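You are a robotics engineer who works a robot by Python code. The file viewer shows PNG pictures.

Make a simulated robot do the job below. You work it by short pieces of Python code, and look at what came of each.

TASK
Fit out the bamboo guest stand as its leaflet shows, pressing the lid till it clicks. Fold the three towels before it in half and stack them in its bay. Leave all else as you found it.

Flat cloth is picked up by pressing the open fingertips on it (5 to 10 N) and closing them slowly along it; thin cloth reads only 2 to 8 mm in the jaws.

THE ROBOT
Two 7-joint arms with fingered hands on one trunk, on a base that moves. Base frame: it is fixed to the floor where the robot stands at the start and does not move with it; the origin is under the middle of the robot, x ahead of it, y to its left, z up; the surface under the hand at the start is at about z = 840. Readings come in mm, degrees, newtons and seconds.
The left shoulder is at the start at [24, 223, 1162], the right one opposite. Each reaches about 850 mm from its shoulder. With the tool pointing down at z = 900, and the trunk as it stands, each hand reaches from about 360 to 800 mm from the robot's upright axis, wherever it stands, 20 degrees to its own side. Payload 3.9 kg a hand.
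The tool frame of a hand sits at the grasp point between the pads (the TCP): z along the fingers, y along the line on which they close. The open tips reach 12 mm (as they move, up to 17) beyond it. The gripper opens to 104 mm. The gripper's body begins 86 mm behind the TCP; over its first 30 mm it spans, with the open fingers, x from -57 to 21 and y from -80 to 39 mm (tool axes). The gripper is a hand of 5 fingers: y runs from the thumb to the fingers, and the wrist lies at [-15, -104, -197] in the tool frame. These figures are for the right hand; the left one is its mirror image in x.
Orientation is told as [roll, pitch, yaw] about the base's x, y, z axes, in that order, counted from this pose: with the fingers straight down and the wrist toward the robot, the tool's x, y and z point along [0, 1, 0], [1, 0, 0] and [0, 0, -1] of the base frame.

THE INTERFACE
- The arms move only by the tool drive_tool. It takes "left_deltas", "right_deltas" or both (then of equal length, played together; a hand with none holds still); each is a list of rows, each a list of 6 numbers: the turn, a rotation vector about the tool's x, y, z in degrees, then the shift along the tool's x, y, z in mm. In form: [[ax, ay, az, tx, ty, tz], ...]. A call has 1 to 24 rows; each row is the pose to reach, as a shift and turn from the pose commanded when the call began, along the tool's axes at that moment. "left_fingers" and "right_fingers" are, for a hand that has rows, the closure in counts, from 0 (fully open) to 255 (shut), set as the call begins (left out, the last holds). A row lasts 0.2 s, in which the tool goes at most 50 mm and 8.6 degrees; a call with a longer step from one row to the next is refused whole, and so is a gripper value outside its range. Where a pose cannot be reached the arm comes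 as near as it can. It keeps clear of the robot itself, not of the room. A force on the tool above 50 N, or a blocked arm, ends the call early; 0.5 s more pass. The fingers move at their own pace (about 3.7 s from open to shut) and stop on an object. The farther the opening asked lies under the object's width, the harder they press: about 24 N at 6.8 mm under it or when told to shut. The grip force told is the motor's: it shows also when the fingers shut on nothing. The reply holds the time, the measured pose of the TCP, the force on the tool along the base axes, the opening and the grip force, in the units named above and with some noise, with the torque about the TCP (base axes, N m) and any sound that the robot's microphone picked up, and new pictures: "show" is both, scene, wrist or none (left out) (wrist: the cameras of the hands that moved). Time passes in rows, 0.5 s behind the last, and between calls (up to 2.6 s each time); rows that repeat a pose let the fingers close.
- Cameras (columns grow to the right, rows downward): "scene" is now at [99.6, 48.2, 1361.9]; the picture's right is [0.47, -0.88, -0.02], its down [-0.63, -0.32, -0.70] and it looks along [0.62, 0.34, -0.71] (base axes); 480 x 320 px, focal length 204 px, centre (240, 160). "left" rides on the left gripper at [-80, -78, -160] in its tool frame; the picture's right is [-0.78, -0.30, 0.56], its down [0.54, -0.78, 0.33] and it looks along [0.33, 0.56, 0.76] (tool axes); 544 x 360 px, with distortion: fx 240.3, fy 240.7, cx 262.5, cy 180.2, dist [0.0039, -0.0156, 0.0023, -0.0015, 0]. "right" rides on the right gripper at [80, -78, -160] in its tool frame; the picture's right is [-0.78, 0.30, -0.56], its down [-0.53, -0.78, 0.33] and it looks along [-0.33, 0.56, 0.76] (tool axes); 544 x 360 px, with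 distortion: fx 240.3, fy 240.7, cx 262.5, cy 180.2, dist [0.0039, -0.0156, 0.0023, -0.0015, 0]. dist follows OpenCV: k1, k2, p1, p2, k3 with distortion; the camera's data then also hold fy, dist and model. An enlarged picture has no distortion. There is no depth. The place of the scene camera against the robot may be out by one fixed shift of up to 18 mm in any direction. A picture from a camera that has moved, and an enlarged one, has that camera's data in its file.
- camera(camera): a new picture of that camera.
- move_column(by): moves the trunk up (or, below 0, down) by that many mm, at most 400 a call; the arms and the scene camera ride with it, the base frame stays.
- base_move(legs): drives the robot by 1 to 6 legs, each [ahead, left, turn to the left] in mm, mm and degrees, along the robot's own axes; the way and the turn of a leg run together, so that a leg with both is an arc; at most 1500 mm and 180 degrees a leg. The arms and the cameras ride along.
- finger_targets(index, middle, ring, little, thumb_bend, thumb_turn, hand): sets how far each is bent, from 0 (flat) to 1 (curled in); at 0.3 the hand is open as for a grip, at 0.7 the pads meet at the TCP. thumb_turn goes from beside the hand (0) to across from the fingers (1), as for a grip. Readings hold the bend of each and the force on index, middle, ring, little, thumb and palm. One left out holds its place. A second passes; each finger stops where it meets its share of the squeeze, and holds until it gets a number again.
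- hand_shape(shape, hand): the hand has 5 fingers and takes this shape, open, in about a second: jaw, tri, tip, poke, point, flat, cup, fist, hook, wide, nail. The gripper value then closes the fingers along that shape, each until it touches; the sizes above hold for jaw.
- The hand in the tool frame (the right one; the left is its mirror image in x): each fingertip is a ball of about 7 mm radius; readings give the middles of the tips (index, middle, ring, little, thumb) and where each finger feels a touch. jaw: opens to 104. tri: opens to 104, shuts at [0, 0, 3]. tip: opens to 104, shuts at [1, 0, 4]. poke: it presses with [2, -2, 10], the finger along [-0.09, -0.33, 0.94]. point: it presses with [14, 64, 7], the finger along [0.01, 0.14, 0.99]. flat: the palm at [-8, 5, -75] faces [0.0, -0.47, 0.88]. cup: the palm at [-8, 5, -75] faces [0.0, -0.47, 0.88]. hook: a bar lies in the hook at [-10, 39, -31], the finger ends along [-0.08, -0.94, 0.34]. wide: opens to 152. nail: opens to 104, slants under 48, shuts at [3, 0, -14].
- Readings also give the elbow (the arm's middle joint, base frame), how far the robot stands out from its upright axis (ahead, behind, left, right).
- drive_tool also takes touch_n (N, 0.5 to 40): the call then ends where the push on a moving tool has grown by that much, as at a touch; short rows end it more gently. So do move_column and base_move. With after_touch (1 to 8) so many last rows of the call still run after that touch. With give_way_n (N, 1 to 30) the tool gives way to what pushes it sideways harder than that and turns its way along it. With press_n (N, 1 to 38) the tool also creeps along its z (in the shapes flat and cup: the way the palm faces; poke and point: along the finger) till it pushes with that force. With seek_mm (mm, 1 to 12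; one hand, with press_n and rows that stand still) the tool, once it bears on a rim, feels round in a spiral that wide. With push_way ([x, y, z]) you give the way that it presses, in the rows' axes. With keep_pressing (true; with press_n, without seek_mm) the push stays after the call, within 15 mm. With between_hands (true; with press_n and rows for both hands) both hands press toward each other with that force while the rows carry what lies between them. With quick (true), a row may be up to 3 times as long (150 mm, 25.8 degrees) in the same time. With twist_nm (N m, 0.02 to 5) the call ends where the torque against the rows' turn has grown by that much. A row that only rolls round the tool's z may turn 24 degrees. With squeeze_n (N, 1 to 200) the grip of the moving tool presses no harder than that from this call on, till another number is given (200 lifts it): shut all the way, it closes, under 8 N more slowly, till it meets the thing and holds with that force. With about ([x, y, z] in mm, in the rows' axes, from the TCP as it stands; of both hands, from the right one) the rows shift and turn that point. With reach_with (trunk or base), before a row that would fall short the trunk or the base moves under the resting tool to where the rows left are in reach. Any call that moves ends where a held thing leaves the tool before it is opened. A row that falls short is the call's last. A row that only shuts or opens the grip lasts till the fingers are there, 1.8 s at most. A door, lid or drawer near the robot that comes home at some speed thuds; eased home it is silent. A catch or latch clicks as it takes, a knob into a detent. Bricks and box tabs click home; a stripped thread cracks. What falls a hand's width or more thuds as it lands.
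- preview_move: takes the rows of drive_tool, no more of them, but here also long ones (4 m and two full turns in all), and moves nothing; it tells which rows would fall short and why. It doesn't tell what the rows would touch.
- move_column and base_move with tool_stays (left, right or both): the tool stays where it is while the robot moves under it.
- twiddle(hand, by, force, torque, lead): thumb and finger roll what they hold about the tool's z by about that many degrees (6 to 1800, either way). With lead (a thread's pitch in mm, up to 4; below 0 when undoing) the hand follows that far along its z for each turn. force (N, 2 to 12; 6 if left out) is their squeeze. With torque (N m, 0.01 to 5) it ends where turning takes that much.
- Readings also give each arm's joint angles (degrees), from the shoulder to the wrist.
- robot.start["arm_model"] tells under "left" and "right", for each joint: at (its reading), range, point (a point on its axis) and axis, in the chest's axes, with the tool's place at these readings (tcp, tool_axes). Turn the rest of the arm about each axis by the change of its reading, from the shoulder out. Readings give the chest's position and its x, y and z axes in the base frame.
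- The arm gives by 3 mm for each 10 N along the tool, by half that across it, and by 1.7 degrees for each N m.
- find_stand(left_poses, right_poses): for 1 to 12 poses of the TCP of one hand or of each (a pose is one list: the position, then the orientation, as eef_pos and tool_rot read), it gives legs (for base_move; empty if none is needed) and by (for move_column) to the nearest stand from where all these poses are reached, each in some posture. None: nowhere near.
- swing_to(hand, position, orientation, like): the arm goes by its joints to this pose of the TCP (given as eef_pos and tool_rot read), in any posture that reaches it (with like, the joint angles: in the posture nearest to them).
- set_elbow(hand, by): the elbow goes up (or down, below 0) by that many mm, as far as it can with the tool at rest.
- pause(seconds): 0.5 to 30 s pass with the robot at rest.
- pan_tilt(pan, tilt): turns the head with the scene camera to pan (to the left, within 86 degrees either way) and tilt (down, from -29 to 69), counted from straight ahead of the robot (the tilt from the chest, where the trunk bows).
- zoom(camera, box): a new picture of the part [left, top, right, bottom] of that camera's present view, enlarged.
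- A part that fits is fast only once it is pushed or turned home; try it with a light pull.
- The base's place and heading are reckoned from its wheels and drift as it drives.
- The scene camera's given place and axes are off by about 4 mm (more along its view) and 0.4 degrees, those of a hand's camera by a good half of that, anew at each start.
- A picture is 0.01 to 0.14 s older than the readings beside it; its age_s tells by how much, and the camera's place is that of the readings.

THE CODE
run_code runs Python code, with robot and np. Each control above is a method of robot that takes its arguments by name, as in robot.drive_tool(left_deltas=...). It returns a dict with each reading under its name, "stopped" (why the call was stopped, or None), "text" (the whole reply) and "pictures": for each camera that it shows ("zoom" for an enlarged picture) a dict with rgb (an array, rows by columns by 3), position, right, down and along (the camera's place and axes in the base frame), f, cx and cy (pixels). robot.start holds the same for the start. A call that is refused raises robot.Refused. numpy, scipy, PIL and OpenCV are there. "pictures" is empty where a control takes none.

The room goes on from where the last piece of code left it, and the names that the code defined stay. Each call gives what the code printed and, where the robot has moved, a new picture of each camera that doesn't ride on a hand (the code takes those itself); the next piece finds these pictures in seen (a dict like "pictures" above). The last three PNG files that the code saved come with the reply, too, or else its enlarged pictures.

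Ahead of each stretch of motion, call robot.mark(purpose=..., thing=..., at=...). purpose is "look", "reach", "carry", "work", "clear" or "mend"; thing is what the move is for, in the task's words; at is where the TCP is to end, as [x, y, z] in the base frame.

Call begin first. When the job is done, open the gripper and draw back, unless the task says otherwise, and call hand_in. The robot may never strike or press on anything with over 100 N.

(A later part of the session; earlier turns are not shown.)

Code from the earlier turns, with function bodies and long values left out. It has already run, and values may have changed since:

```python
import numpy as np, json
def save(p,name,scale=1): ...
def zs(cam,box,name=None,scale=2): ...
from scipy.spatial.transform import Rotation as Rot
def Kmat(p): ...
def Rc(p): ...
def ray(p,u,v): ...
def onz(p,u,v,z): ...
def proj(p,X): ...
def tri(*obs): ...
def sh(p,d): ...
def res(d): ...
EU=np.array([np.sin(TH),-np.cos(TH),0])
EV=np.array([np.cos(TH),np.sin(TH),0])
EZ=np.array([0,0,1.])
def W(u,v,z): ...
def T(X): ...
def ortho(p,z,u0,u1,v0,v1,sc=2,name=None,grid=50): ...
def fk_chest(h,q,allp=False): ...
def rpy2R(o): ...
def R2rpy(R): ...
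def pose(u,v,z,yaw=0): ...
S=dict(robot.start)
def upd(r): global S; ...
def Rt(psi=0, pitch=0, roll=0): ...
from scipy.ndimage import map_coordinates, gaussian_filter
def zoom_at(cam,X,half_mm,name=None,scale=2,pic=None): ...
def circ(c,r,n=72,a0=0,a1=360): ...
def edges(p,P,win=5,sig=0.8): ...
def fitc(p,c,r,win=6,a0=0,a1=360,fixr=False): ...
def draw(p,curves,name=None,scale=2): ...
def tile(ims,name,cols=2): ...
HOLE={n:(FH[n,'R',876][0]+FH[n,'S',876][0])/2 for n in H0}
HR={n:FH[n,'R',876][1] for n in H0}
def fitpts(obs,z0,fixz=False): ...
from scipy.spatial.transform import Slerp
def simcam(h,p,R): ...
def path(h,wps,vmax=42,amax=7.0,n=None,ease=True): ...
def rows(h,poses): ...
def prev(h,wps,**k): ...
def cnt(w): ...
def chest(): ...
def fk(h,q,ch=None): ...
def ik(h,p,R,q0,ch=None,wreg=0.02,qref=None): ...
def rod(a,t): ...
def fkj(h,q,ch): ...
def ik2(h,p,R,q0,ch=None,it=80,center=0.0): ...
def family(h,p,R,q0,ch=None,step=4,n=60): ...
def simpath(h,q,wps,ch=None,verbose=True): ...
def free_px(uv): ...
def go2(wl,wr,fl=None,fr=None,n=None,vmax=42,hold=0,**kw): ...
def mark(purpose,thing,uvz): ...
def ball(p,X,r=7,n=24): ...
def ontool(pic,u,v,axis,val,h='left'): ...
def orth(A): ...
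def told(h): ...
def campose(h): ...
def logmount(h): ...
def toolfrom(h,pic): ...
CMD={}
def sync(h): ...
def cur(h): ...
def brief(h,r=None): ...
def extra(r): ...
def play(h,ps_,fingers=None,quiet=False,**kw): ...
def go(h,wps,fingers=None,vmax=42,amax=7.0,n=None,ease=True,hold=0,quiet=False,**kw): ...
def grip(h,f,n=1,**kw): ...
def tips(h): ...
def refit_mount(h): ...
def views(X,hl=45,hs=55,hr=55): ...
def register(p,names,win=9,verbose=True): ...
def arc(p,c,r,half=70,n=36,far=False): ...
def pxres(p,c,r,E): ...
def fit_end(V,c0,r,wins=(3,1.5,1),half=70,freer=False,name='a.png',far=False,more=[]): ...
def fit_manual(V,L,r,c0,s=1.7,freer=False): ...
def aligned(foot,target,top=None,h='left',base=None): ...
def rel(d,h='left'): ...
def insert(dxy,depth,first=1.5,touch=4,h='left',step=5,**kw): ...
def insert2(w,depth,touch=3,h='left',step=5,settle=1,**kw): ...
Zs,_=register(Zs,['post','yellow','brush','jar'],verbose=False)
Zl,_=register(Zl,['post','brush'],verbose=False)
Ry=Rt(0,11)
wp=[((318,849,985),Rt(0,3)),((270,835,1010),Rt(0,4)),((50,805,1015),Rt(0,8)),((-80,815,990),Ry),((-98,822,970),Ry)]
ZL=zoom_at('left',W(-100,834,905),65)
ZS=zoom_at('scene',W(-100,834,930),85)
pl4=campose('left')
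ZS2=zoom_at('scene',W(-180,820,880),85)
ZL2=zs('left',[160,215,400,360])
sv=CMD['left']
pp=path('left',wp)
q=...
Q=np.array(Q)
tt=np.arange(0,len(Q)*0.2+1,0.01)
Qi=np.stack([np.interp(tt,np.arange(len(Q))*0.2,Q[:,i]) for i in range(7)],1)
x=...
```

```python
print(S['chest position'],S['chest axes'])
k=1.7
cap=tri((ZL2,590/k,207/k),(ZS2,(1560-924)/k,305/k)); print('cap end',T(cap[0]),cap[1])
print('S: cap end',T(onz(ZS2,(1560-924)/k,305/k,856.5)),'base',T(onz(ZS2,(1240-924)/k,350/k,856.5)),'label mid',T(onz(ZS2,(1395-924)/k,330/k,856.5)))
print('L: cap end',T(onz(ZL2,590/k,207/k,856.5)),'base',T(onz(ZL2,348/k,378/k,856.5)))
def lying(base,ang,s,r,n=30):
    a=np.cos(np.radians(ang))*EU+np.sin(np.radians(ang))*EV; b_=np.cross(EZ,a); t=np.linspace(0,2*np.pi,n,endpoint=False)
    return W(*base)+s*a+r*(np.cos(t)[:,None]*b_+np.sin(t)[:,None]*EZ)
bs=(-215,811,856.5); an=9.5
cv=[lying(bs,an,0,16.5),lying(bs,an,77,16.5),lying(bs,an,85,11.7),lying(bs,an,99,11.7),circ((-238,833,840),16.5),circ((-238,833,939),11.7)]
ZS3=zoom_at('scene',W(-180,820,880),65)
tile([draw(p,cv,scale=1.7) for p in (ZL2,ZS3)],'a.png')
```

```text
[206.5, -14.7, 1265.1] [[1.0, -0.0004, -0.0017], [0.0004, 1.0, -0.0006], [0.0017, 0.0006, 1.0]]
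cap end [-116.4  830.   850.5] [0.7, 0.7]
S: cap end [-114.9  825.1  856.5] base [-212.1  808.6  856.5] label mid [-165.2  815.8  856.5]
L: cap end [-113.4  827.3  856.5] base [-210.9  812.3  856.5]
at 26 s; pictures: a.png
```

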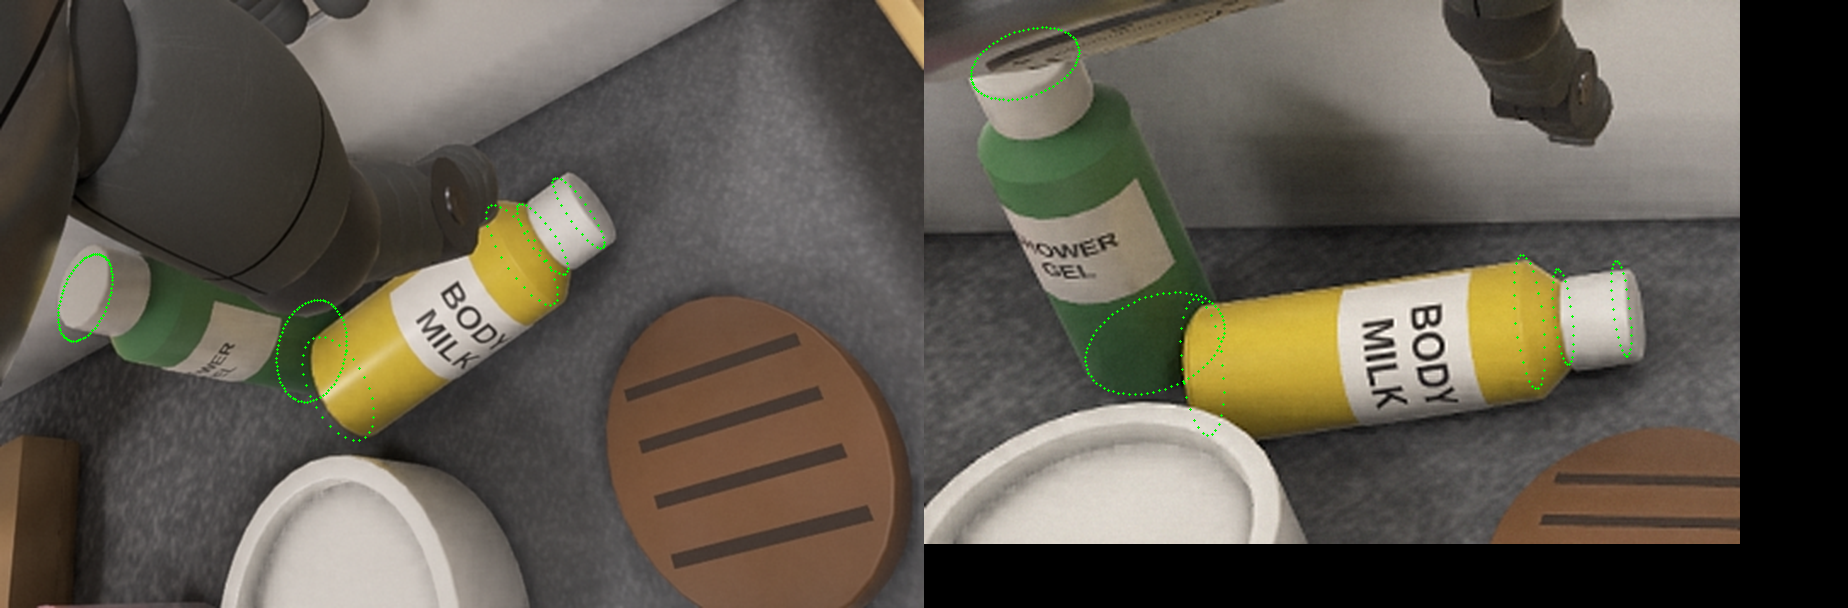

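```python
def hand_model(w,curl=False,h='left',curlmid=False):
    y=w/2+7; d=y-30; sp=[]
    def seg(a,b,r0,r1,nm):
        a=np.array(a,float);b=np.array(b,float); n=int(np.linalg.norm(b-a)/5)+2
        for t in np.linspace(0,1,n): sp.append((*(a+(b-a)*t),r0+(r1-r0)*t,nm))
    for nm,x,xm,dz in (('index',-6,-11,0),('middle',11,10,0),('ring',27,30,-4),('little',42.5,48,-16)):
        mcp=(xm,30,-68+dz*0.3)
        if (curl and nm in('ring','little')) or (curlmid and nm=='middle'):
            pip=(x,22,-28+dz*.6); dip=(x,0,-22+dz*.6); tp=(x,-10,-36+dz*.6)
        else:
            pip=((x+xm)/2,40+d*0.5,-34+dz*.6); dip=(x,32+d*0.8,-13+dz); tp=(x,y,4+dz)
        seg(mcp,pip,10,8.5,nm); seg(pip,dip,8.5,8,nm); seg(dip,tp,8,7.2,nm)
    seg((0,-y,3),(0,-y-10,-14),7.5,9.5,'thumb'); seg((0,-y-10,-14),(0,-46-d*.35,-42),9.5,14,'thumb'); seg((0,-46-d*.35,-42),(2,-35,-85),14,19,'thumb')
    for x in (-6,10,26,42):
        seg((x,24,-80),(x*.8+3,-25,-115),16,18,'palm')
    seg((15,-45,-130),(15,-104,-197),38,48,'wrist'); seg((15,-104,-197),(15,-104,-197),62,62,'wrist')
    seg((-85,-86,-171),(-85,-86,-171),25,25,'cam'); seg((-80,-90,-175),(-10,-95,-180),12,12,'cam')
    A=np.array([s_[:4] for s_ in sp],float); 
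    if h=='right': A[:,0]*=-1
    return A,[s_[4] for s_ in sp]
def sd_box(P,lo,hi):
    q=np.maximum(np.array(lo)-P,P-np.array(hi)); return np.linalg.norm(np.maximum(q,0),axis=1)+np.minimum(q.max(1),0)
def sd_cyl(P,u,v,r,z0,z1):
    q=np.stack([np.hypot(P[:,0]-u,P[:,1]-v)-r,np.maximum(z0-P[:,2],P[:,2]-z1)],1); return np.linalg.norm(np.maximum(q,0),axis=1)+np.minimum(q.max(1),0)
OB={'table':('b',(-505,410,700),(420,950,840)),'box':('b',(-470,876,840),(-46,990,940)),'leaflet':('b',(-480,877,940),(-60,900,1000)),'leaflet2':('b',(-480,885,1000),(-60,930,1290)),
 'wallL':('b',(-17,662,840),(-10,892,902)),'wallR':('b',(171,662,840),(178,892,902)),'wallF':('b',(-17,662,840),(178,669,902)),'wallB':('b',(-17,885,840),(178,892,902)),'deck':('b',(178,660,840),(402,890,876)),
 'block':('b',(-487,668,840),(-365,838,868)),'post':('c',-451,702,7,868,1000),'brush':('c',-401,703,7,868,1030),'mirror':('b',(-472,788,900),(-380,800,1000)),
 'green':('c',-238,834.5,16.5,840,940),'red':('c',314.5,850.4,16.5,854,954),'dish':('c',-216,748,41.5,840,878),'drain':('c',-101,761,33,840,856),'lid':('c',-78,657,28,840,878),'soap':('c',-160,661,25,840,860),'tumbler':('c',-241,656,29,840,938),'jar':('c',-303,738,27,840,912)}
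def clear(poses,w,curl=False,h='left',skip=(),top=5,extra_pts=None,curlmid=False):
    A,nm=hand_model(w,curl,h,curlmid); 
    if extra_pts is not None: A=np.vstack([A,extra_pts]); nm=nm+['held']*len(extra_pts)
    res={}
    for k,(p,R) in enumerate(poses):
        P=p+A[:,:3]@R.T; P=np.stack([P@EU,P@EV,P[:,2]],1)
        for n,o in OB.items():
            if n in skip: continue
            d=(sd_box(P,*o[1:]) if o[0]=='b' else sd_cyl(P,*o[1:]))-A[:,3]; i=d.argmin()
            if n not in res or d[i]<res[n][0]: res[n]=(round(float(d[i]),1),nm[i],k)
    print('clearance',sorted([(v,n) for n,v in res.items()])[:top])
def PR(w): return (W(*w[0]),w[1])
ang=9.0; a_=np.cos(np.radians(ang))*EU+np.sin(np.radians(ang))*EV; base_=W(-212.5,811,856.5)
for al,sg in ((30,68),(35,68)):
  Rg=Rt(ang,5,al); pg=base_+sg*a_-3.5*Rg[:,2]; print(al,T(pg)); clear([(pg,Rg)],46,True)
  foot_t=Rg.T@(base_-pg); ax=np.cross(a_,EZ); Q=Rot.from_rotvec(ax*np.pi/2).as_matrix()
  for th in (0,20,35,50):
    Rf=Rot.from_euler('z',th-ang,degrees=True).as_matrix()@Q@Rg; pf=W(*HOLE['yellow'][:2],854)-Rf@foot_t
    print('  ',th,T(pf),end=' '); clear([(pf,Rf)],33,True,top=3); print('      open',end=' '); clear([(pf,Rf)],44,True,top=3)
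    q,e,P=ik2('left',pf,Rf,[60,10,-47,62,12,-85,61]); print('      ',q.round(),round(e,1),T(P[3]).round())
```

```text
30 [-143.6  821.7  859.5]
clearance [((2.0, 'thumb', 0), 'drain'), ((4.9, 'index', 0), 'box'), ((6.8, 'thumb', 0), 'table'), ((16.8, 'palm', 0), 'leaflet'), ((38.5, 'thumb', 0), 'dish')]
   0 [258.4 850.2 923.8] clearance [((2.9, 'little', 0), 'wallR'), ((9.6, 'little', 0), 'wallB'), ((18.7, 'little', 0), 'deck')]
      open clearance [((2.9, 'little', 0), 'wallR'), ((9.6, 'little', 0), 'wallB'), ((18.7, 'little', 0), 'deck')]
       [ 26.  28. -26.  79.  31. -27.  75.] 0.0 [-120.  511. 1010.]
   20 [258.7 849.1 923.8] clearance [((2.5, 'little', 0), 'wallR'), ((18.7, 'little', 0), 'deck'), ((24.5, 'thumb', 0), 'red')]
      open clearance [((2.5, 'little', 0), 'wallR'), ((18.7, 'little', 0), 'deck'), ((24.9, 'thumb', 0), 'red')]
       [ 22.  19. -24.  86. -12. -41. 113.] 0.0 [-86. 480. 983.]
   35 [259.1 848.5 923.8] clearance [((4.0, 'little', 0), 'wallR'), ((18.4, 'thumb', 0), 'red'), ((18.7, 'little', 0), 'deck')]
      open clearance [((4.0, 'little', 0), 'wallR'), ((17.4, 'thumb', 0), 'red'), ((18.7, 'little', 0), 'deck')]
       [ 24.  16. -31.  85. -29. -57. 132.] 0.0 [-58. 482. 983.]
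   50 [259.7 847.9 923.8] clearance [((8.1, 'little', 0), 'wallR'), ((12.7, 'thumb', 0), 'red'), ((18.7, 'little', 0), 'deck')]
      open clearance [((8.1, 'little', 0), 'wallR'), ((10.1, 'thumb', 0), 'red'), ((18.7, 'little', 0), 'deck')]
       [ 30.  11. -37.  78. -37. -73. 145.] 0.0 [-20. 492. 992.]
35 [-143.3  821.7  859.4]
clearance [((1.1, 'thumb', 0), 'drain'), ((4.3, 'index', 0), 'box'), ((6.8, 'thumb', 0), 'table'), ((16.8, 'palm', 0), 'leaflet'), ((37.2, 'cam', 0), 'wallL')]
   0 [258.6 850.2 924. ] clearance [((8.9, 'little', 0), 'wallR'), ((14.3, 'little', 0), 'wallB'), ((23.3, 'little', 0), 'deck')]
      open clearance [((8.9, 'little', 0), 'wallR'), ((14.3, 'little', 0), 'wallB'), ((23.3, 'little', 0), 'deck')]
       [ 27.  28. -26.  81.  28. -33.  76.] 0.0 [-115.  516. 1012.]
   20 [258.9 849.2 924. ] clearance [((8.2, 'little', 0), 'wallR'), ((23.3, 'little', 0), 'deck'), ((24.5, 'thumb', 0), 'red')]
      open clearance [((8.2, 'little', 0), 'wallR'), ((23.3, 'little', 0), 'deck'), ((24.9, 'thumb', 0), 'red')]
       [ 24.  21. -27.  86.  -9. -47. 110.] 0.0 [-86. 494. 992.]
   35 [259.3 848.6 924. ] clearance [((10.1, 'little', 0), 'wallR'), ((18.4, 'thumb', 0), 'red'), ((23.3, 'little', 0), 'deck')]
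      open clearance [((10.1, 'little', 0), 'wallR'), ((17.3, 'thumb', 0), 'red'), ((23.3, 'little', 0), 'deck')]
       [ 27.  16. -32.  85. -24. -62. 128.] 0.0 [-56. 494. 991.]
   50 [259.8 848.1 924. ] clearance [((12.7, 'thumb', 0), 'red'), ((14.9, 'little', 0), 'wallR'), ((23.3, 'little', 0), 'deck')]
      open clearance [((10.0, 'thumb', 0), 'red'), ((14.9, 'little', 0), 'wallR'), ((23.3, 'little', 0), 'deck')]
       [ 32.  11. -37.  78. -32. -76. 140.] 0.0 [-16. 501. 999.]
at 26 s; pictures: none, as the robot has not moved
```

```python
Rg=Rt(ang,3,33); pg=base_+68*a_-3.5*Rg[:,2]+EZ*1.0
foot_t=Rg.T@(base_-pg); Q=Rot.from_rotvec(np.cross(a_,EZ)*np.pi/2).as_matrix()
Rf=Rot.from_euler('z',28-ang,degrees=True).as_matrix()@Q@Rg; pf=W(*HOLE['yellow'][:2],854)-Rf@foot_t
sync('left')
wpa=[(T(pg+W(22,-6,75)),Rt(ang,4,26)),(T(pg+W(12,-1,35)),Rg)]
sl=Slerp([0,1],Rot.from_matrix([Rg,Rf]))
wpc=[(T(pg+W(10,-2,50)),Rg),(T(pg+W(35,-25,125)),sl(0.12).as_matrix()),((60,790,1025),sl(0.55).as_matrix()),((215,830,1005),sl(0.95).as_matrix()),(T(pf+EZ*36),Rf)]
clear(path('left',wpa+[(T(pg),Rg)],vmax=10,amax=3),43,True)
prev('left',wpa+[(T(pg),Rg)]+wpc+[(T(pf),Rf)])
q=np.array(S['left_joint angles']); simpath('left',q,[(tuple(np.round(a)),b) for a,b in wpa+[(T(pg),Rg)]+wpc+[(T(pf),Rf)]])
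```

```text
clearance [((4.1, 'index', 16), 'box'), ((4.2, 'thumb', 18), 'drain'), ((8.1, 'index', 18), 'table'), ((8.8, 'index', 12), 'leaflet'), ((23.6, 'index', 0), 'leaflet2')]
24 every row is in reach
left fingertips at the last pose, as now bent (base frame): [[886.0, 205.0, 927.0], [878.0, 210.0, 913.0], [868.0, 217.0, 902.0], [853.0, 227.0, 896.0], [856.0, 162.0, 923.0]]
    (np.float64(-121.0), np.float64(816.0), np.float64(935.0)) [ 23.  61. -31. 102.  15. -92.  55.] err 0.0 elbow [-267.  523. 1118.]
    (np.float64(-131.0), np.float64(821.0), np.float64(895.0)) [ 25.  56. -37.  94.   9. -91.  52.] err 0.0 elbow [-247.  527. 1098.]
    (np.float64(-143.0), np.float64(822.0), np.float64(860.0)) [ 22.  55. -38.  90.   7. -86.  55.] err 0.0 elbow [-247.  520. 1090.]
    (np.float64(-133.0), np.float64(820.0), np.float64(910.0)) [ 25.  58. -36.  96.  10. -93.  52.] err 0.0 elbow [-252.  528. 1105.]
    (np.float64(-108.0), np.float64(797.0), np.float64(985.0)) [ 24.  63. -27. 111.  20. -99.  57.] err 0.0 elbow [-275.  525. 1132.]
    (np.int64(60), np.int64(790), np.int64(1025)) [ 26.  47. -20. 119.  17. -97.  81.] err 0.0 elbow [-207.  532. 1068.]
    (np.int64(215), np.int64(830), np.int64(1005)) [ 24.  25. -23. 105.  -6. -67. 106.] err 0.0 elbow [-108.  498.  998.]
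    (np.float64(258.0), np.float64(848.0), np.float64(960.0)) [ 24.  18. -25.  91. -15. -55. 113.] err 0.0 elbow [-71. 488. 987.]
    (np.float64(258.0), np.float64(848.0), np.float64(924.0)) [ 23.  17. -25.  87. -18. -50. 116.] err 0.0 elbow [-69. 478. 981.]
at 26 s; pictures: scene
```

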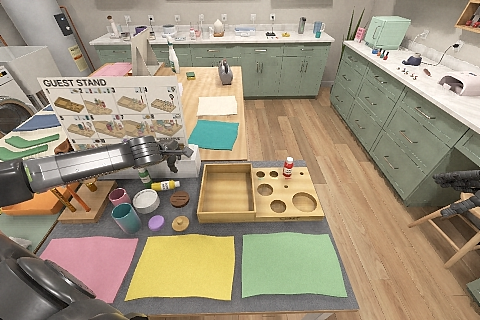

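```python
def fing(h='left',**k):
    r=upd(robot.finger_targets(hand=h,**k)); brief(h,r); extra(r); print('   bend',S[h+'_bend'],'tips',S[h+'_fingertips']); return r
mark('mend','yellow bottle',T(pg))
r=fing(index=0.53,middle=0.53,thumb_bend=0.54,ring=1.0,little=1.0)
sync('left')
r=go('left',wpa,vmax=25,amax=6)
ZL=zoom_at('left',pg,60); ZS=zoom_at('scene',pg,80)
bs=(-212.5,811,856.5); cv=[lying(bs,ang,0,16.5),lying(bs,ang,77,16.5),lying(bs,ang,85,11.7),lying(bs,ang,100,11.7)]
tile([draw(p,cv+[ball(p,x) for x in tips('left')],scale=1.7) for p in (ZL,ZS)],'a.png')
```

```text
left t 27.2 uvz [-98.2 821.3 970.5] rpy [  0.1 -10.8   0.1] F [-0.2 -0.6  0.2] M [ 0.   -0.06 -0.01] w 43.1 ff 0.0 [0.0, 0.0, 0.0, 0.0, 0.1, 0.1] stop None
  > left_mean force: [-0.58, -0.17, 0.2]
  > right_mean force: [-0.14, 0.05, 1.47]
   bend [0.53, 0.53, 0.73, 0.73, 0.55, 1.0] tips [[-5.0, 29.1, 3.5], [10.6, 29.3, 3.8], [26.7, 2.3, -8.5], [39.2, 4.1, -15.6], [0.1, -28.7, 2.8]]
left t 29.4 uvz [-129.3  817.3  904.2] rpy [33.1 -5.   8.9] F [  2.5 -12.5  14.4] M [ 0.7  -0.97 -0.02] w 43.3 ff 9.0 [0.0, 18.9, 0.0, 0.0, 0.0, 0.1] stop None
   cam-derived [-128.8  817.2  903.7] cmd [-131.4  820.8  895.4]
  > left_touch: [-, [9.5, 58.1, -29.4], -, -, -]
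at 29 s; pictures: scene, a.png
```

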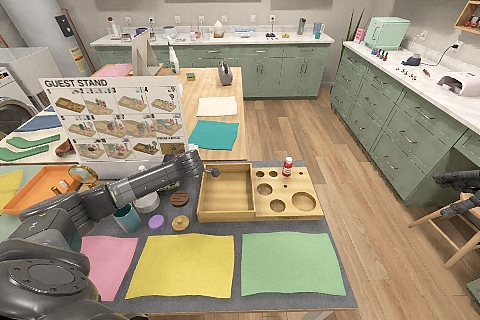

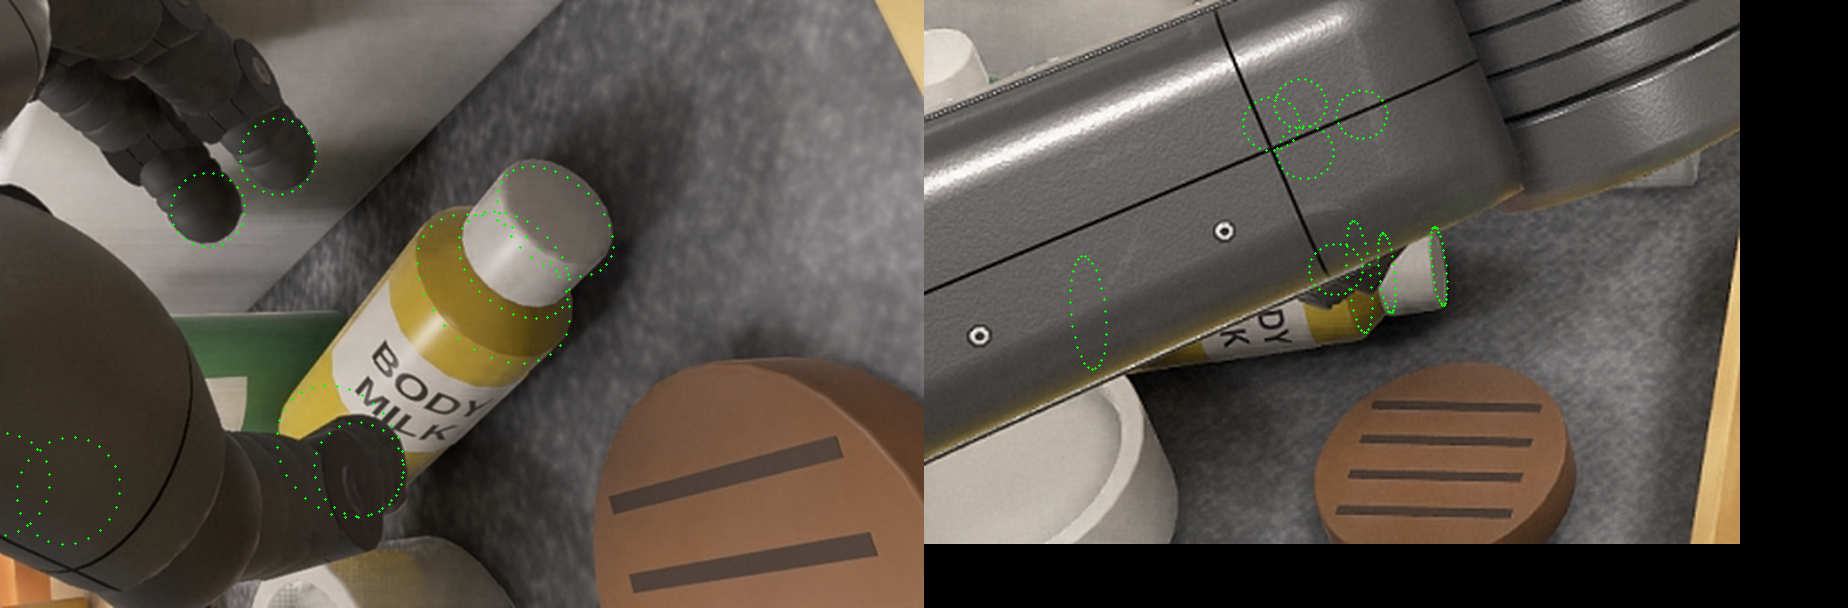

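```python
print(S['left_bend'],S['left_fingertips'])
p_,R_=toolfrom('left',campose('left')); print('contact',T(p_+R_@np.array([9.5,58.1,-29.4])))
def hand_model(w,curl=False,h='left',curlmid=False,wt=None):
    y=w/2+7; d=y-29; sp=[]; yt=(wt if wt is not None else w)/2+7; dt=yt-29
    def seg(a,b,r0,r1,nm):
        a=np.array(a,float);b=np.array(b,float); n=int(np.linalg.norm(b-a)/5)+2
        for t in np.linspace(0,1,n): sp.append((*(a+(b-a)*t),r0+(r1-r0)*t,nm))
    for nm,x,xm,dz,bu in (('index',-6,-11,0,42),('middle',11,10,0,50),('ring',27,30,-4,46),('little',42.5,48,-16,38)):
        mcp=(xm,31,-68+dz*0.3)
        if (curl and nm in('ring','little')) or (curlmid and nm=='middle'):
            pip=(x,30,-28+dz*.6); dip=(x,10,-12+dz*.6); tp=(x,0,-10+dz*.6)
        else:
            pip=((x+xm)/2,bu+d*0.52,-32+dz*.6); dip=(x,(bu+29)/2+d*0.8,-11+dz); tp=(x,y,4+dz)
        seg(mcp,pip,10,8.5,nm); seg(pip,dip,8.5,8,nm); seg(dip,tp,8,7.2,nm)
    seg((0,-yt,3),(0,-yt-10,-14),7.5,9.5,'thumb'); seg((0,-yt-10,-14),(0,-46-dt*.35,-42),9.5,14,'thumb'); seg((0,-46-dt*.35,-42),(2,-35,-85),14,19,'thumb')
    for x in (-6,10,26,42):
        seg((x,24,-80),(x*.8+3,-25,-115),16,18,'palm')
    seg((15,-45,-130),(15,-104,-197),38,48,'wrist'); seg((15,-104,-197),(15,-104,-197),62,62,'wrist')
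    seg((-85,-86,-171),(-85,-86,-171),25,25,'cam'); seg((-80,-90,-175),(-10,-95,-180),12,12,'cam')
    A=np.array([s_[:4] for s_ in sp],float); 
    if h=='right': A[:,0]*=-1
    return A,[s_[4] for s_ in sp]
OB['leaflet']=('b',(-480,874,934),(-60,900,960)); OB['leaflet1']=('b',(-480,878,960),(-60,900,1000))
clear([(p_,R_)],43,True)
# refine the bottle axis in the left picture
print(T(onz(ZL,557/1.7,211/1.7,856.5)))
base_=W(-212.5,811.8,856.5)
for pit in (12,15,18):
  for sg in (68,64,60):
    Rg=Rt(ang,pit,33); pg=base_+sg*a_-3.5*Rg[:,2]+EZ*1.0-1.5*Rg[:,1]; print(pit,sg,T(pg),end=' '); clear([(pg,Rg)],42,True,top=4)
```

```text
[0.53, 0.54, 0.88, 0.87, 0.55, 1.0] [[-5.0, 29.1, 3.5], [12.7, 28.0, 3.9], [23.4, -24.9, -37.7], [33.5, -19.9, -40.0], [0.1, -28.7, 2.8]]
contact [-129.4  873.1  938.5]
clearance [((0.8, 'middle', 0), 'leaflet'), ((2.8, 'middle', 0), 'box'), ((12.7, 'middle', 0), 'leaflet1'), ((33.6, 'palm', 0), 'leaflet2'), ((35.5, 'thumb', 0), 'drain')]
[-112.8  827.9  856.5]
12 68 [-143.1  820.7  860.1] clearance [((-1.4, 'thumb', 0), 'drain'), ((4.3, 'middle', 0), 'box'), ((4.3, 'thumb', 0), 'table'), ((19.2, 'middle', 0), 'leaflet')]
12 64 [-147.1  820.1  860.1] clearance [((-0.0, 'thumb', 0), 'drain'), ((4.3, 'thumb', 0), 'table'), ((5.0, 'middle', 0), 'box'), ((19.7, 'middle', 0), 'leaflet')]
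12 60 [-151.   819.4  860.1] clearance [((2.1, 'thumb', 0), 'drain'), ((4.3, 'thumb', 0), 'table'), ((5.6, 'middle', 0), 'box'), ((20.2, 'middle', 0), 'leaflet')]
15 68 [-143.1  820.6  859.9] clearance [((-3.5, 'thumb', 0), 'drain'), ((2.8, 'thumb', 0), 'table'), ((6.7, 'middle', 0), 'box'), ((20.8, 'middle', 0), 'leaflet')]
15 64 [-147.1  819.9  859.9] clearance [((-1.8, 'thumb', 0), 'drain'), ((2.8, 'thumb', 0), 'table'), ((7.3, 'middle', 0), 'box'), ((21.2, 'middle', 0), 'leaflet')]
15 60 [-151.   819.3  859.9] clearance [((0.0, 'thumb', 0), 'drain'), ((2.8, 'thumb', 0), 'table'), ((8.0, 'middle', 0), 'box'), ((21.7, 'middle', 0), 'leaflet')]
18 68 [-143.1  820.4  859.8] clearance [((-5.4, 'thumb', 0), 'drain'), ((1.3, 'thumb', 0), 'table'), ((9.2, 'middle', 0), 'box'), ((22.1, 'middle', 0), 'leaflet')]
18 64 [-147.   819.8  859.8] clearance [((-3.4, 'thumb', 0), 'drain'), ((1.3, 'thumb', 0), 'table'), ((9.8, 'middle', 0), 'box'), ((22.5, 'middle', 0), 'leaflet')]
18 60 [-151.   819.2  859.8] clearance [((-2.0, 'thumb', 0), 'drain'), ((1.3, 'thumb', 0), 'table'), ((10.4, 'middle', 0), 'box'), ((20.5, 'cam', 0), 'wallL')]
at 29 s; pictures: none, as the robot has not moved
```

```python
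Rg=Rt(ang,11,33); pg=base_+65*a_-3.5*Rg[:,2]+EZ*1.2-1.5*Rg[:,1]
mark('mend','yellow bottle',T(pg))
w1=(T(pg+W(9,-7,36)),Rg)
r=go('left',[w1],n=2); sync('left')
wps=[(T(pg+W(4,-3,16)),Rg),(T(pg),Rg)]
clear(path('left',wps,vmax=4),43,True)
r=go('left',wps,vmax=6,touch_n=5)
print(S['left_bend'],S['left_fingertips'])
ZL=zoom_at('left',pg,55); ZS=zoom_at('scene',pg,130)
tile([draw(p,[],scale=1.7) for p in (ZL,ZS)],'a.png')
```

```text
left t 31.1 uvz [-137.4  813.5  897. ] rpy [ 33.  -10.9   8.9] F [ 0.1 -0.   0.3] M [-0.02  0.05  0.05] w 43.3 ff 0.0 [0.0, 0.0, 0.0, 0.0, 0.0, 0.0] stop None
   cam-derived [-137.   813.3  896.6] cmd [-137.1  813.3  896.3]
clearance [((0.2, 'thumb', 10), 'drain'), ((3.8, 'middle', 10), 'box'), ((4.9, 'thumb', 10), 'table'), ((7.7, 'middle', 1), 'leaflet'), ((22.4, 'middle', 0), 'leaflet1')]
left t 33.2 uvz [-143.3  816.9  870. ] rpy [ 32.9 -11.1   8.9] F [ 0.2 -2.3 -0.3] M [ 0.03 -0.01  0.04] w 43.3 ff 1.4 [0.0, 2.5, 0.0, 0.0, 0.0, 0.0] stop stopped in row 7 (left hand): the force on the tool changed by as much as was asked; the commanded pose now lies on the row's line, as far along as the tool got
   cam-derived [-142.9  816.6  869.6] cmd [-142.9  816.6  869.6]
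  > left_touch: [-, [8.7, 61.8, -35.7], -, -, -]
  > stopped in row 7 (left hand): the force on the tool changed by as much as was asked; the commanded pose now lies on the row's line, as far along as the tool got
[0.53, 0.51, 0.99, 0.97, 0.55, 1.0] [[-5.0, 29.1, 3.5], [11.3, 32.4, 3.5], [23.8, -12.2, -61.5], [34.1, -14.5, -61.8], [0.1, -28.7, 2.8]]
at 33 s; pictures: scene, a.png
```

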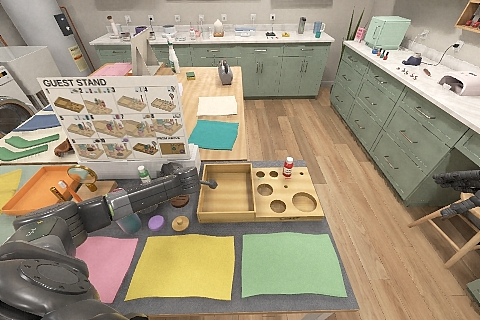

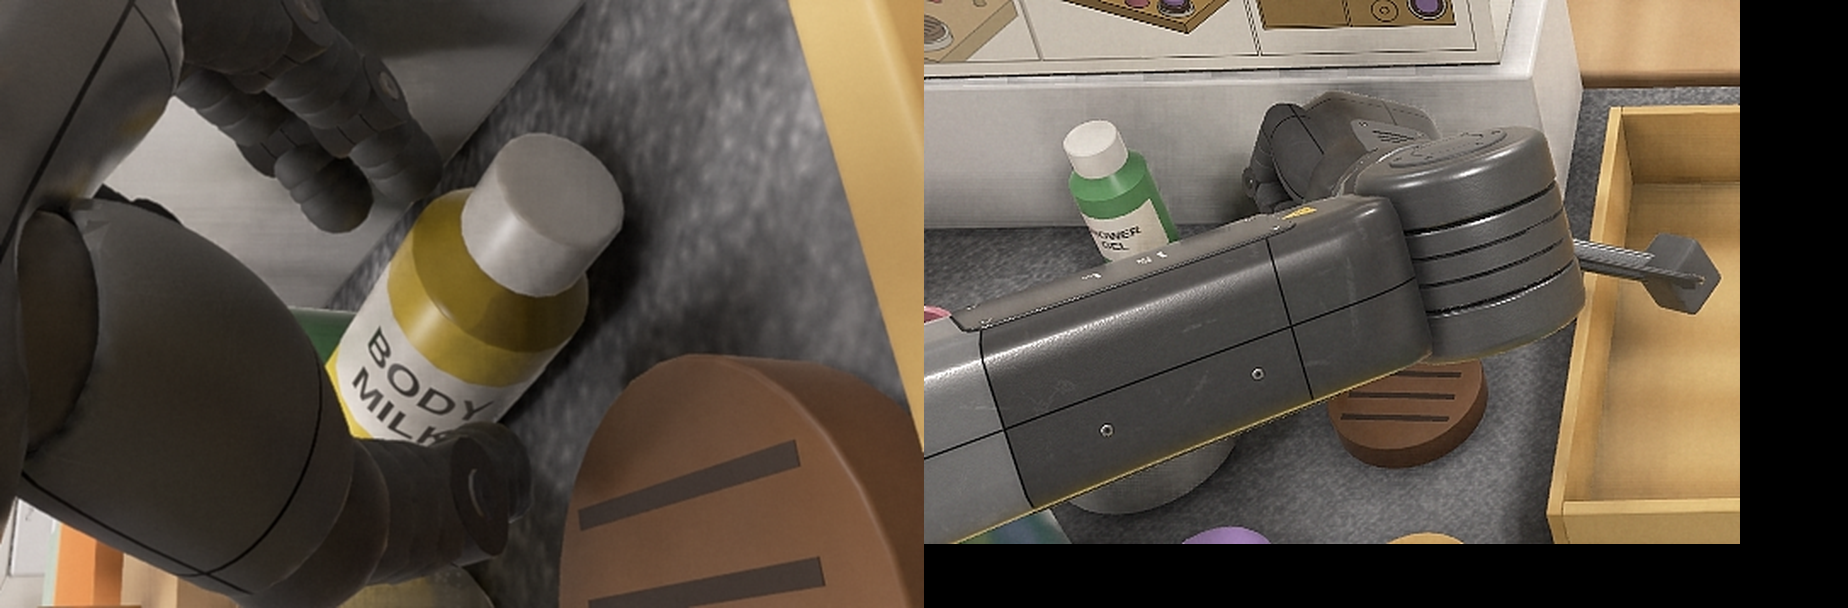

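```python
r=fing(middle=0.56,index=0.54)
sync('left')
Rg=Rt(ang,13,33); pg=base_+65*a_-3.5*Rg[:,2]+EZ*1.5-2.8*Rg[:,1]; print(T(pg))
r=go('left',[(T(pg),Rg)],vmax=5,touch_n=5)
ZL=zoom_at('left',pg,55,'a.png')
```

```text
left t 34.5 uvz [-143.9  818.9  870.8] rpy [ 33.  -10.9   8.9] F [ 0.1 -0.2  0.2] M [0.   0.03 0.03] w 42.5 ff 0.1 [0.0, 0.0, 0.0, 0.0, 0.0, 0.0] stop None
  > left_mean force: [-0.44, -0.41, 0.24]
  > right_mean force: [-0.19, -0.06, 1.33]
   bend [0.54, 0.54, 1.0, 1.0, 0.55, 1.0] tips [[-6.2, 28.2, 4.6], [11.0, 26.9, 5.0], [24.5, -10.0, -62.9], [36.1, -10.2, -65.7], [0.1, -28.7, 2.8]]
[-145.9  818.9  860.2]
left t 35.7 uvz [-147.2  818.8  860.1] rpy [ 33.4 -13.1   8.9] F [ 0.2 -0.1  0.3] M [-0.01  0.05  0.05] w 42.5 ff 0.0 [0.1, 0.0, 0.0, 0.0, 0.0, 0.0] stop None
   cam-derived [-146.8  818.7  859.7] cmd [-145.9  818.9  860.2]
at 36 s; pictures: scene, a.png
```

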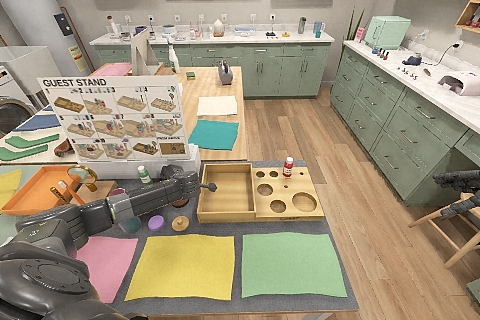

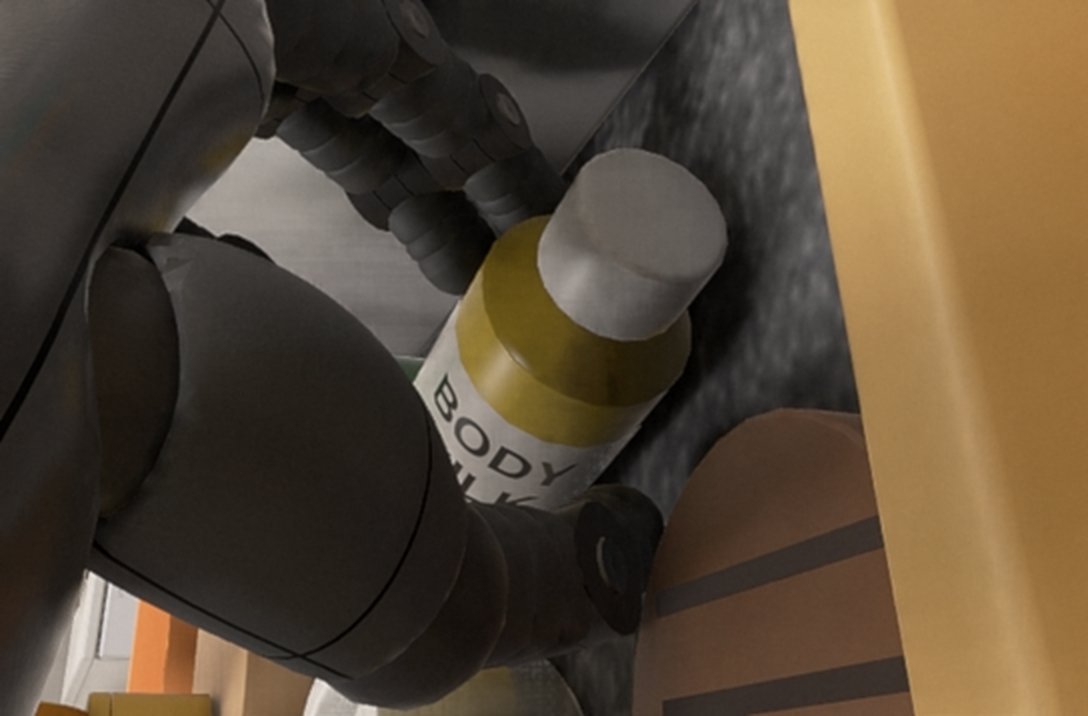

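```python
r=fing(index=0.75,middle=0.75,thumb_bend=0.75)
ZL=zoom_at('left',pg,55,'a.png')
```

```text
left t 36.9 uvz [-147.   819.1  860.1] rpy [ 33.4 -13.1   8.9] F [ 0.3 -0.1  0.2] M [-0.01  0.04  0.06] w 28.8 ff 9.0 [4.1, 4.2, 0.1, 0.0, 9.0, 0.0] stop None
  > left_mean force: [0.08, -0.19, 0.28]
  > left_touch: [[-6.7, 16.6, 2.9], [11.1, 17.2, 5.1], -, -, [0.9, -15.3, 4.2]]
  > right_mean force: [-0.16, -0.01, 1.34]
   bend [0.59, 0.59, 1.0, 1.0, 0.65, 1.0] tips [[-8.1, 21.7, 4.2], [12.2, 21.9, 3.3], [24.5, -10.0, -62.9], [36.9, -9.7, -66.7], [1.1, -21.0, 5.1]]
at 37 s; pictures: scene, a.png
```

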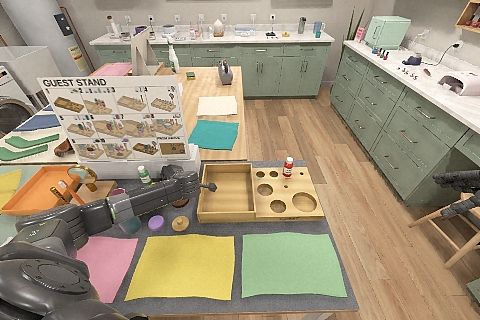

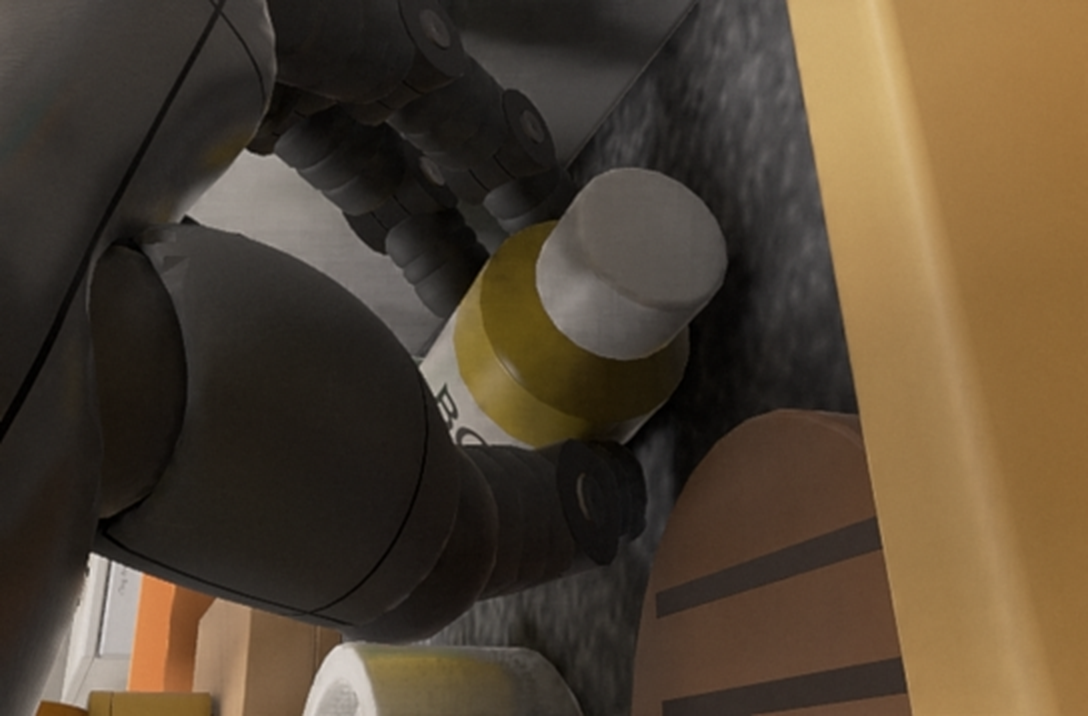

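```python
sync('left'); pg,Rg=cur('left')
foot_t=Rg.T@(W(-212,809,856.5)-pg); print(foot_t)
pf=W(*HOLE['yellow'][:2],854)-Rf@foot_t; print(T(pf))
sl=Slerp([0,1],Rot.from_matrix([Rg,Rf]))
wpc=[(T(pg+W(6,-5,40)),Rg),(T(pg+W(25,-25,125)),sl(0.1).as_matrix()),((60,785,1025),sl(0.55).as_matrix()),((215,825,1015),sl(0.95).as_matrix()),(T(pf+EZ*45),Rf)]
a_t=Rg.T@a_; held=np.array([[*(foot_t+a_t*s_),16.5] for s_ in range(10,100,10)])
pp=path('left',wpc,vmax=32,amax=6); clear(pp[1:],30,True,extra_pts=held); print(len(pp))
mark('carry','yellow bottle',wpc[-1][0])
r=go('left',wpc,vmax=32,amax=6); print(S['left_joint angles'],T(S['left_elbow']))
V=views((261,850,925),75,85,85); tile([draw(p,[],scale=1.7) for p in V],'a.png')
```

```text
[53.5 -0.4 38.8]
[258.3 849.  920. ]
clearance [((13.3, 'held', 0), 'dish'), ((13.8, 'middle', 0), 'leaflet'), ((16.5, 'held', 19), 'deck'), ((16.8, 'middle', 0), 'box'), ((19.1, 'held', 0), 'green')]
21
left t 42.4 uvz [258.5 850.6 967.2] rpy [-57.2  -0.1  31. ] F [-0.6 -2.1 -1. ] M [-0.03 -0.22  0.  ] w 28.8 ff 9.7 [4.0, 4.6, 0.0, 0.1, 9.0, 0.0] stop None
   cam-derived [258.1 850.2 966.8] cmd [258.3 849.  965. ]
  > left_touch: [[-6.6, 17.0, 3.2], [11.0, 17.6, 5.0], -, -, [0.6, -14.9, 3.8]]
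[25.6, 18.9, -25.9, 92.1, -14.0, -56.4, 114.1] [-75.2 495.6 991. ]
at 42 s; pictures: scene, a.png
```

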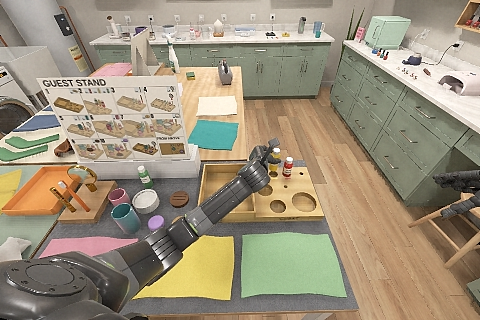

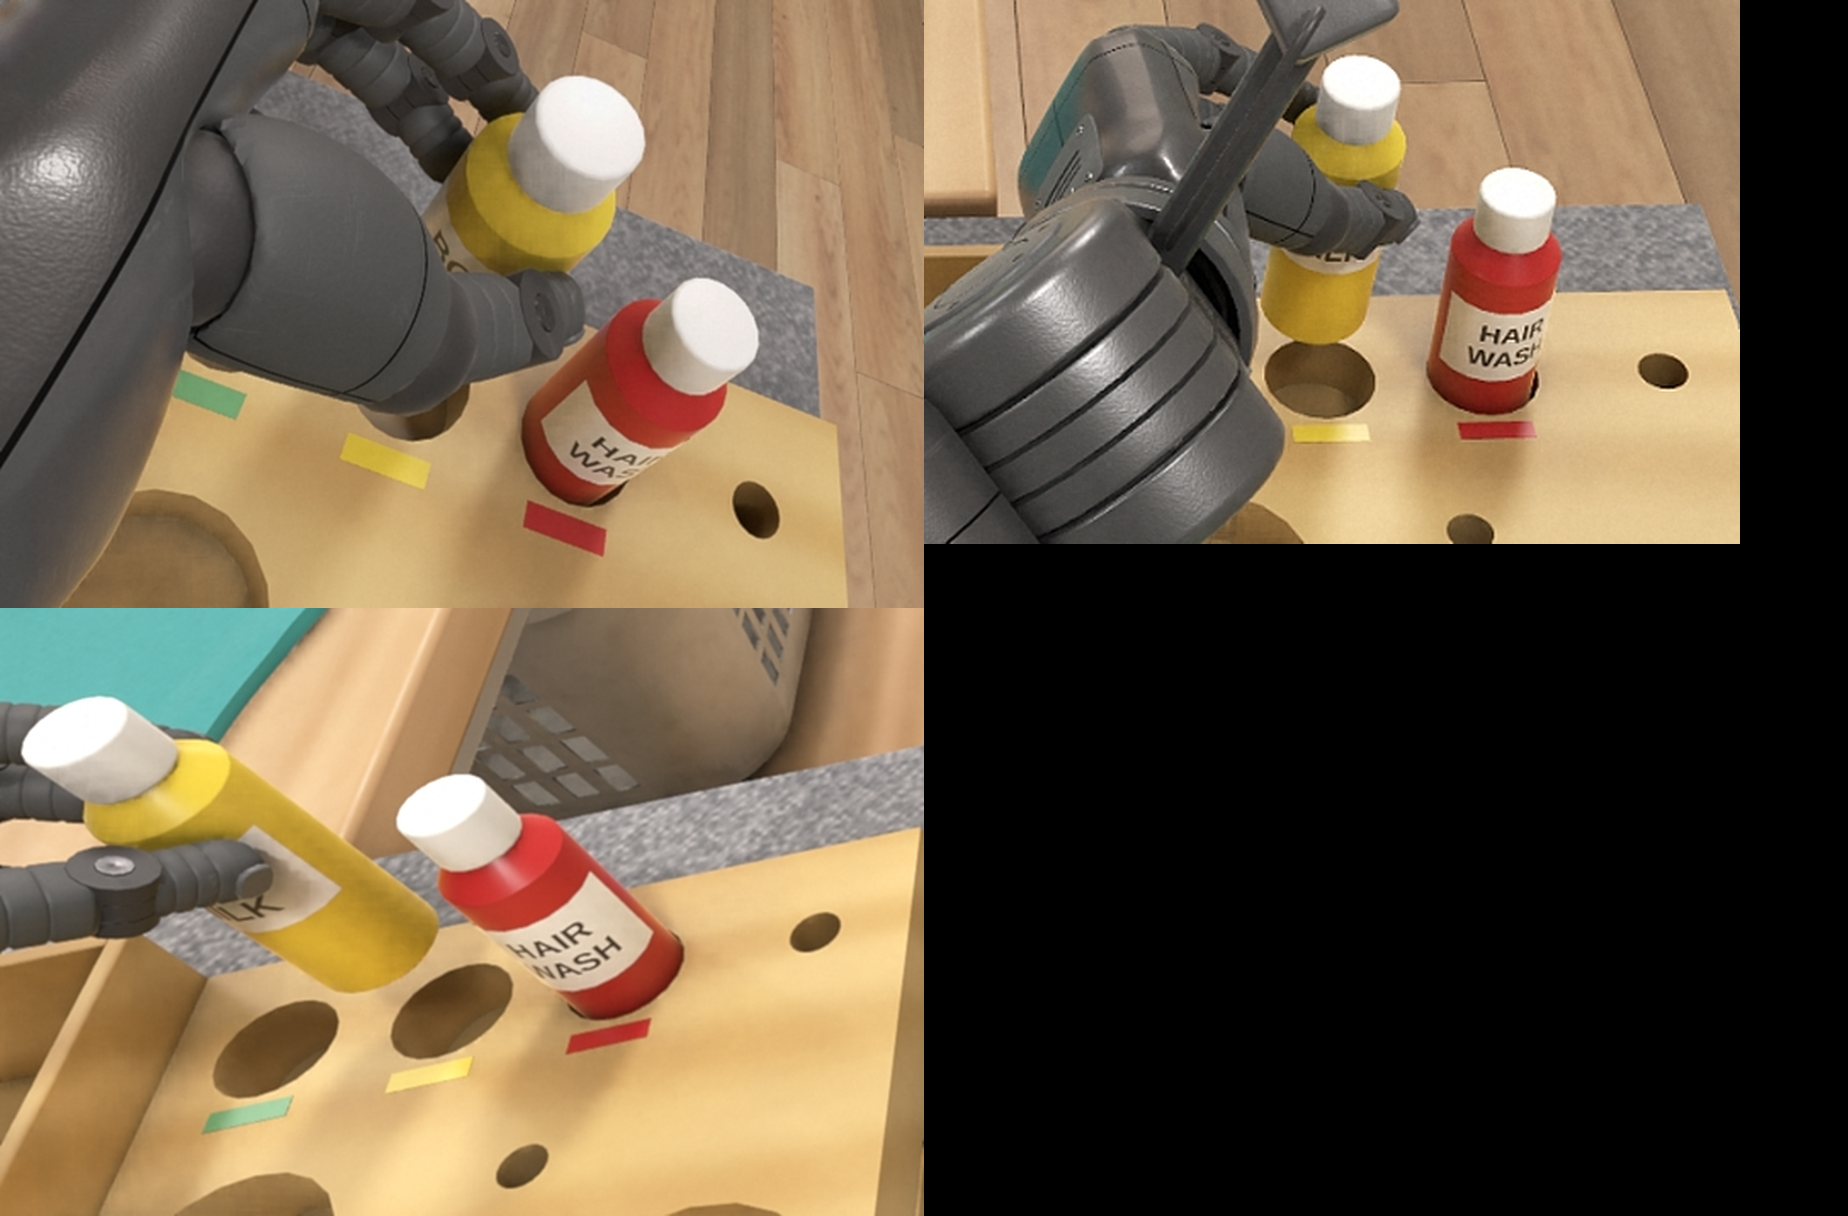

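```python
def tv(VR,pts,s=1.7):
    offs=[(0,0),(924,0),(0,608)]; o=[(p,(q[0]-f[0])/s,(q[1]-f[1])/s) for p,q,f in zip(VR,pts,offs) if q is not None]
    X,e=tri(*o); print('tri',T(X),e); return T(X)
VR=[register(p,n)[0] for p,n in zip(V,(['post'],['post','yellow'],['post','yellow','green']))]
top=tv(VR,[(590,126),(1364,81),(74,732)]); tv(VR,[(716,322),(1518,193),(441,806)])
c=fit_manual(VR,[[],[(1263,305),(1280,333),(1315,343),(1355,330)],[(438,920),(420,960),(385,983),(345,992)]],16.5,(258,851,900))
c,r_=fit_end(VR[1:],c,16.5,wins=(1,0.7),more=[circ(HOLE['yellow'],HR['yellow'])]); print(HOLE['yellow']-c)
```

```text
post [0.1 0.3] 0.1 0.0 True
     post [1.5 0.5] 0.3 0.02 True
     yellow [1.2 0.1] 0.2 0.05 True
     post [ 1.7 -2.6] 0.1 0.03 True
     yellow [ 2.1 -2.1] 0.0 0.07 True
     green [ 2.2 -1.7] -0.0 0.06 True
tri [ 260.2  849.6 1002.4] [0.6, 0.4, 0.1]
tri [313.6 851.8 955.2] [0.1, 0.2, 0.2]
manual [257.2 857.2 902.7  16.5] 0.53
end [257.4 856.7 902.5] r 16.5 res [0.11, 0.14]
[  4.1  -6.3 -26.5]
at 42 s; pictures: a.png
```

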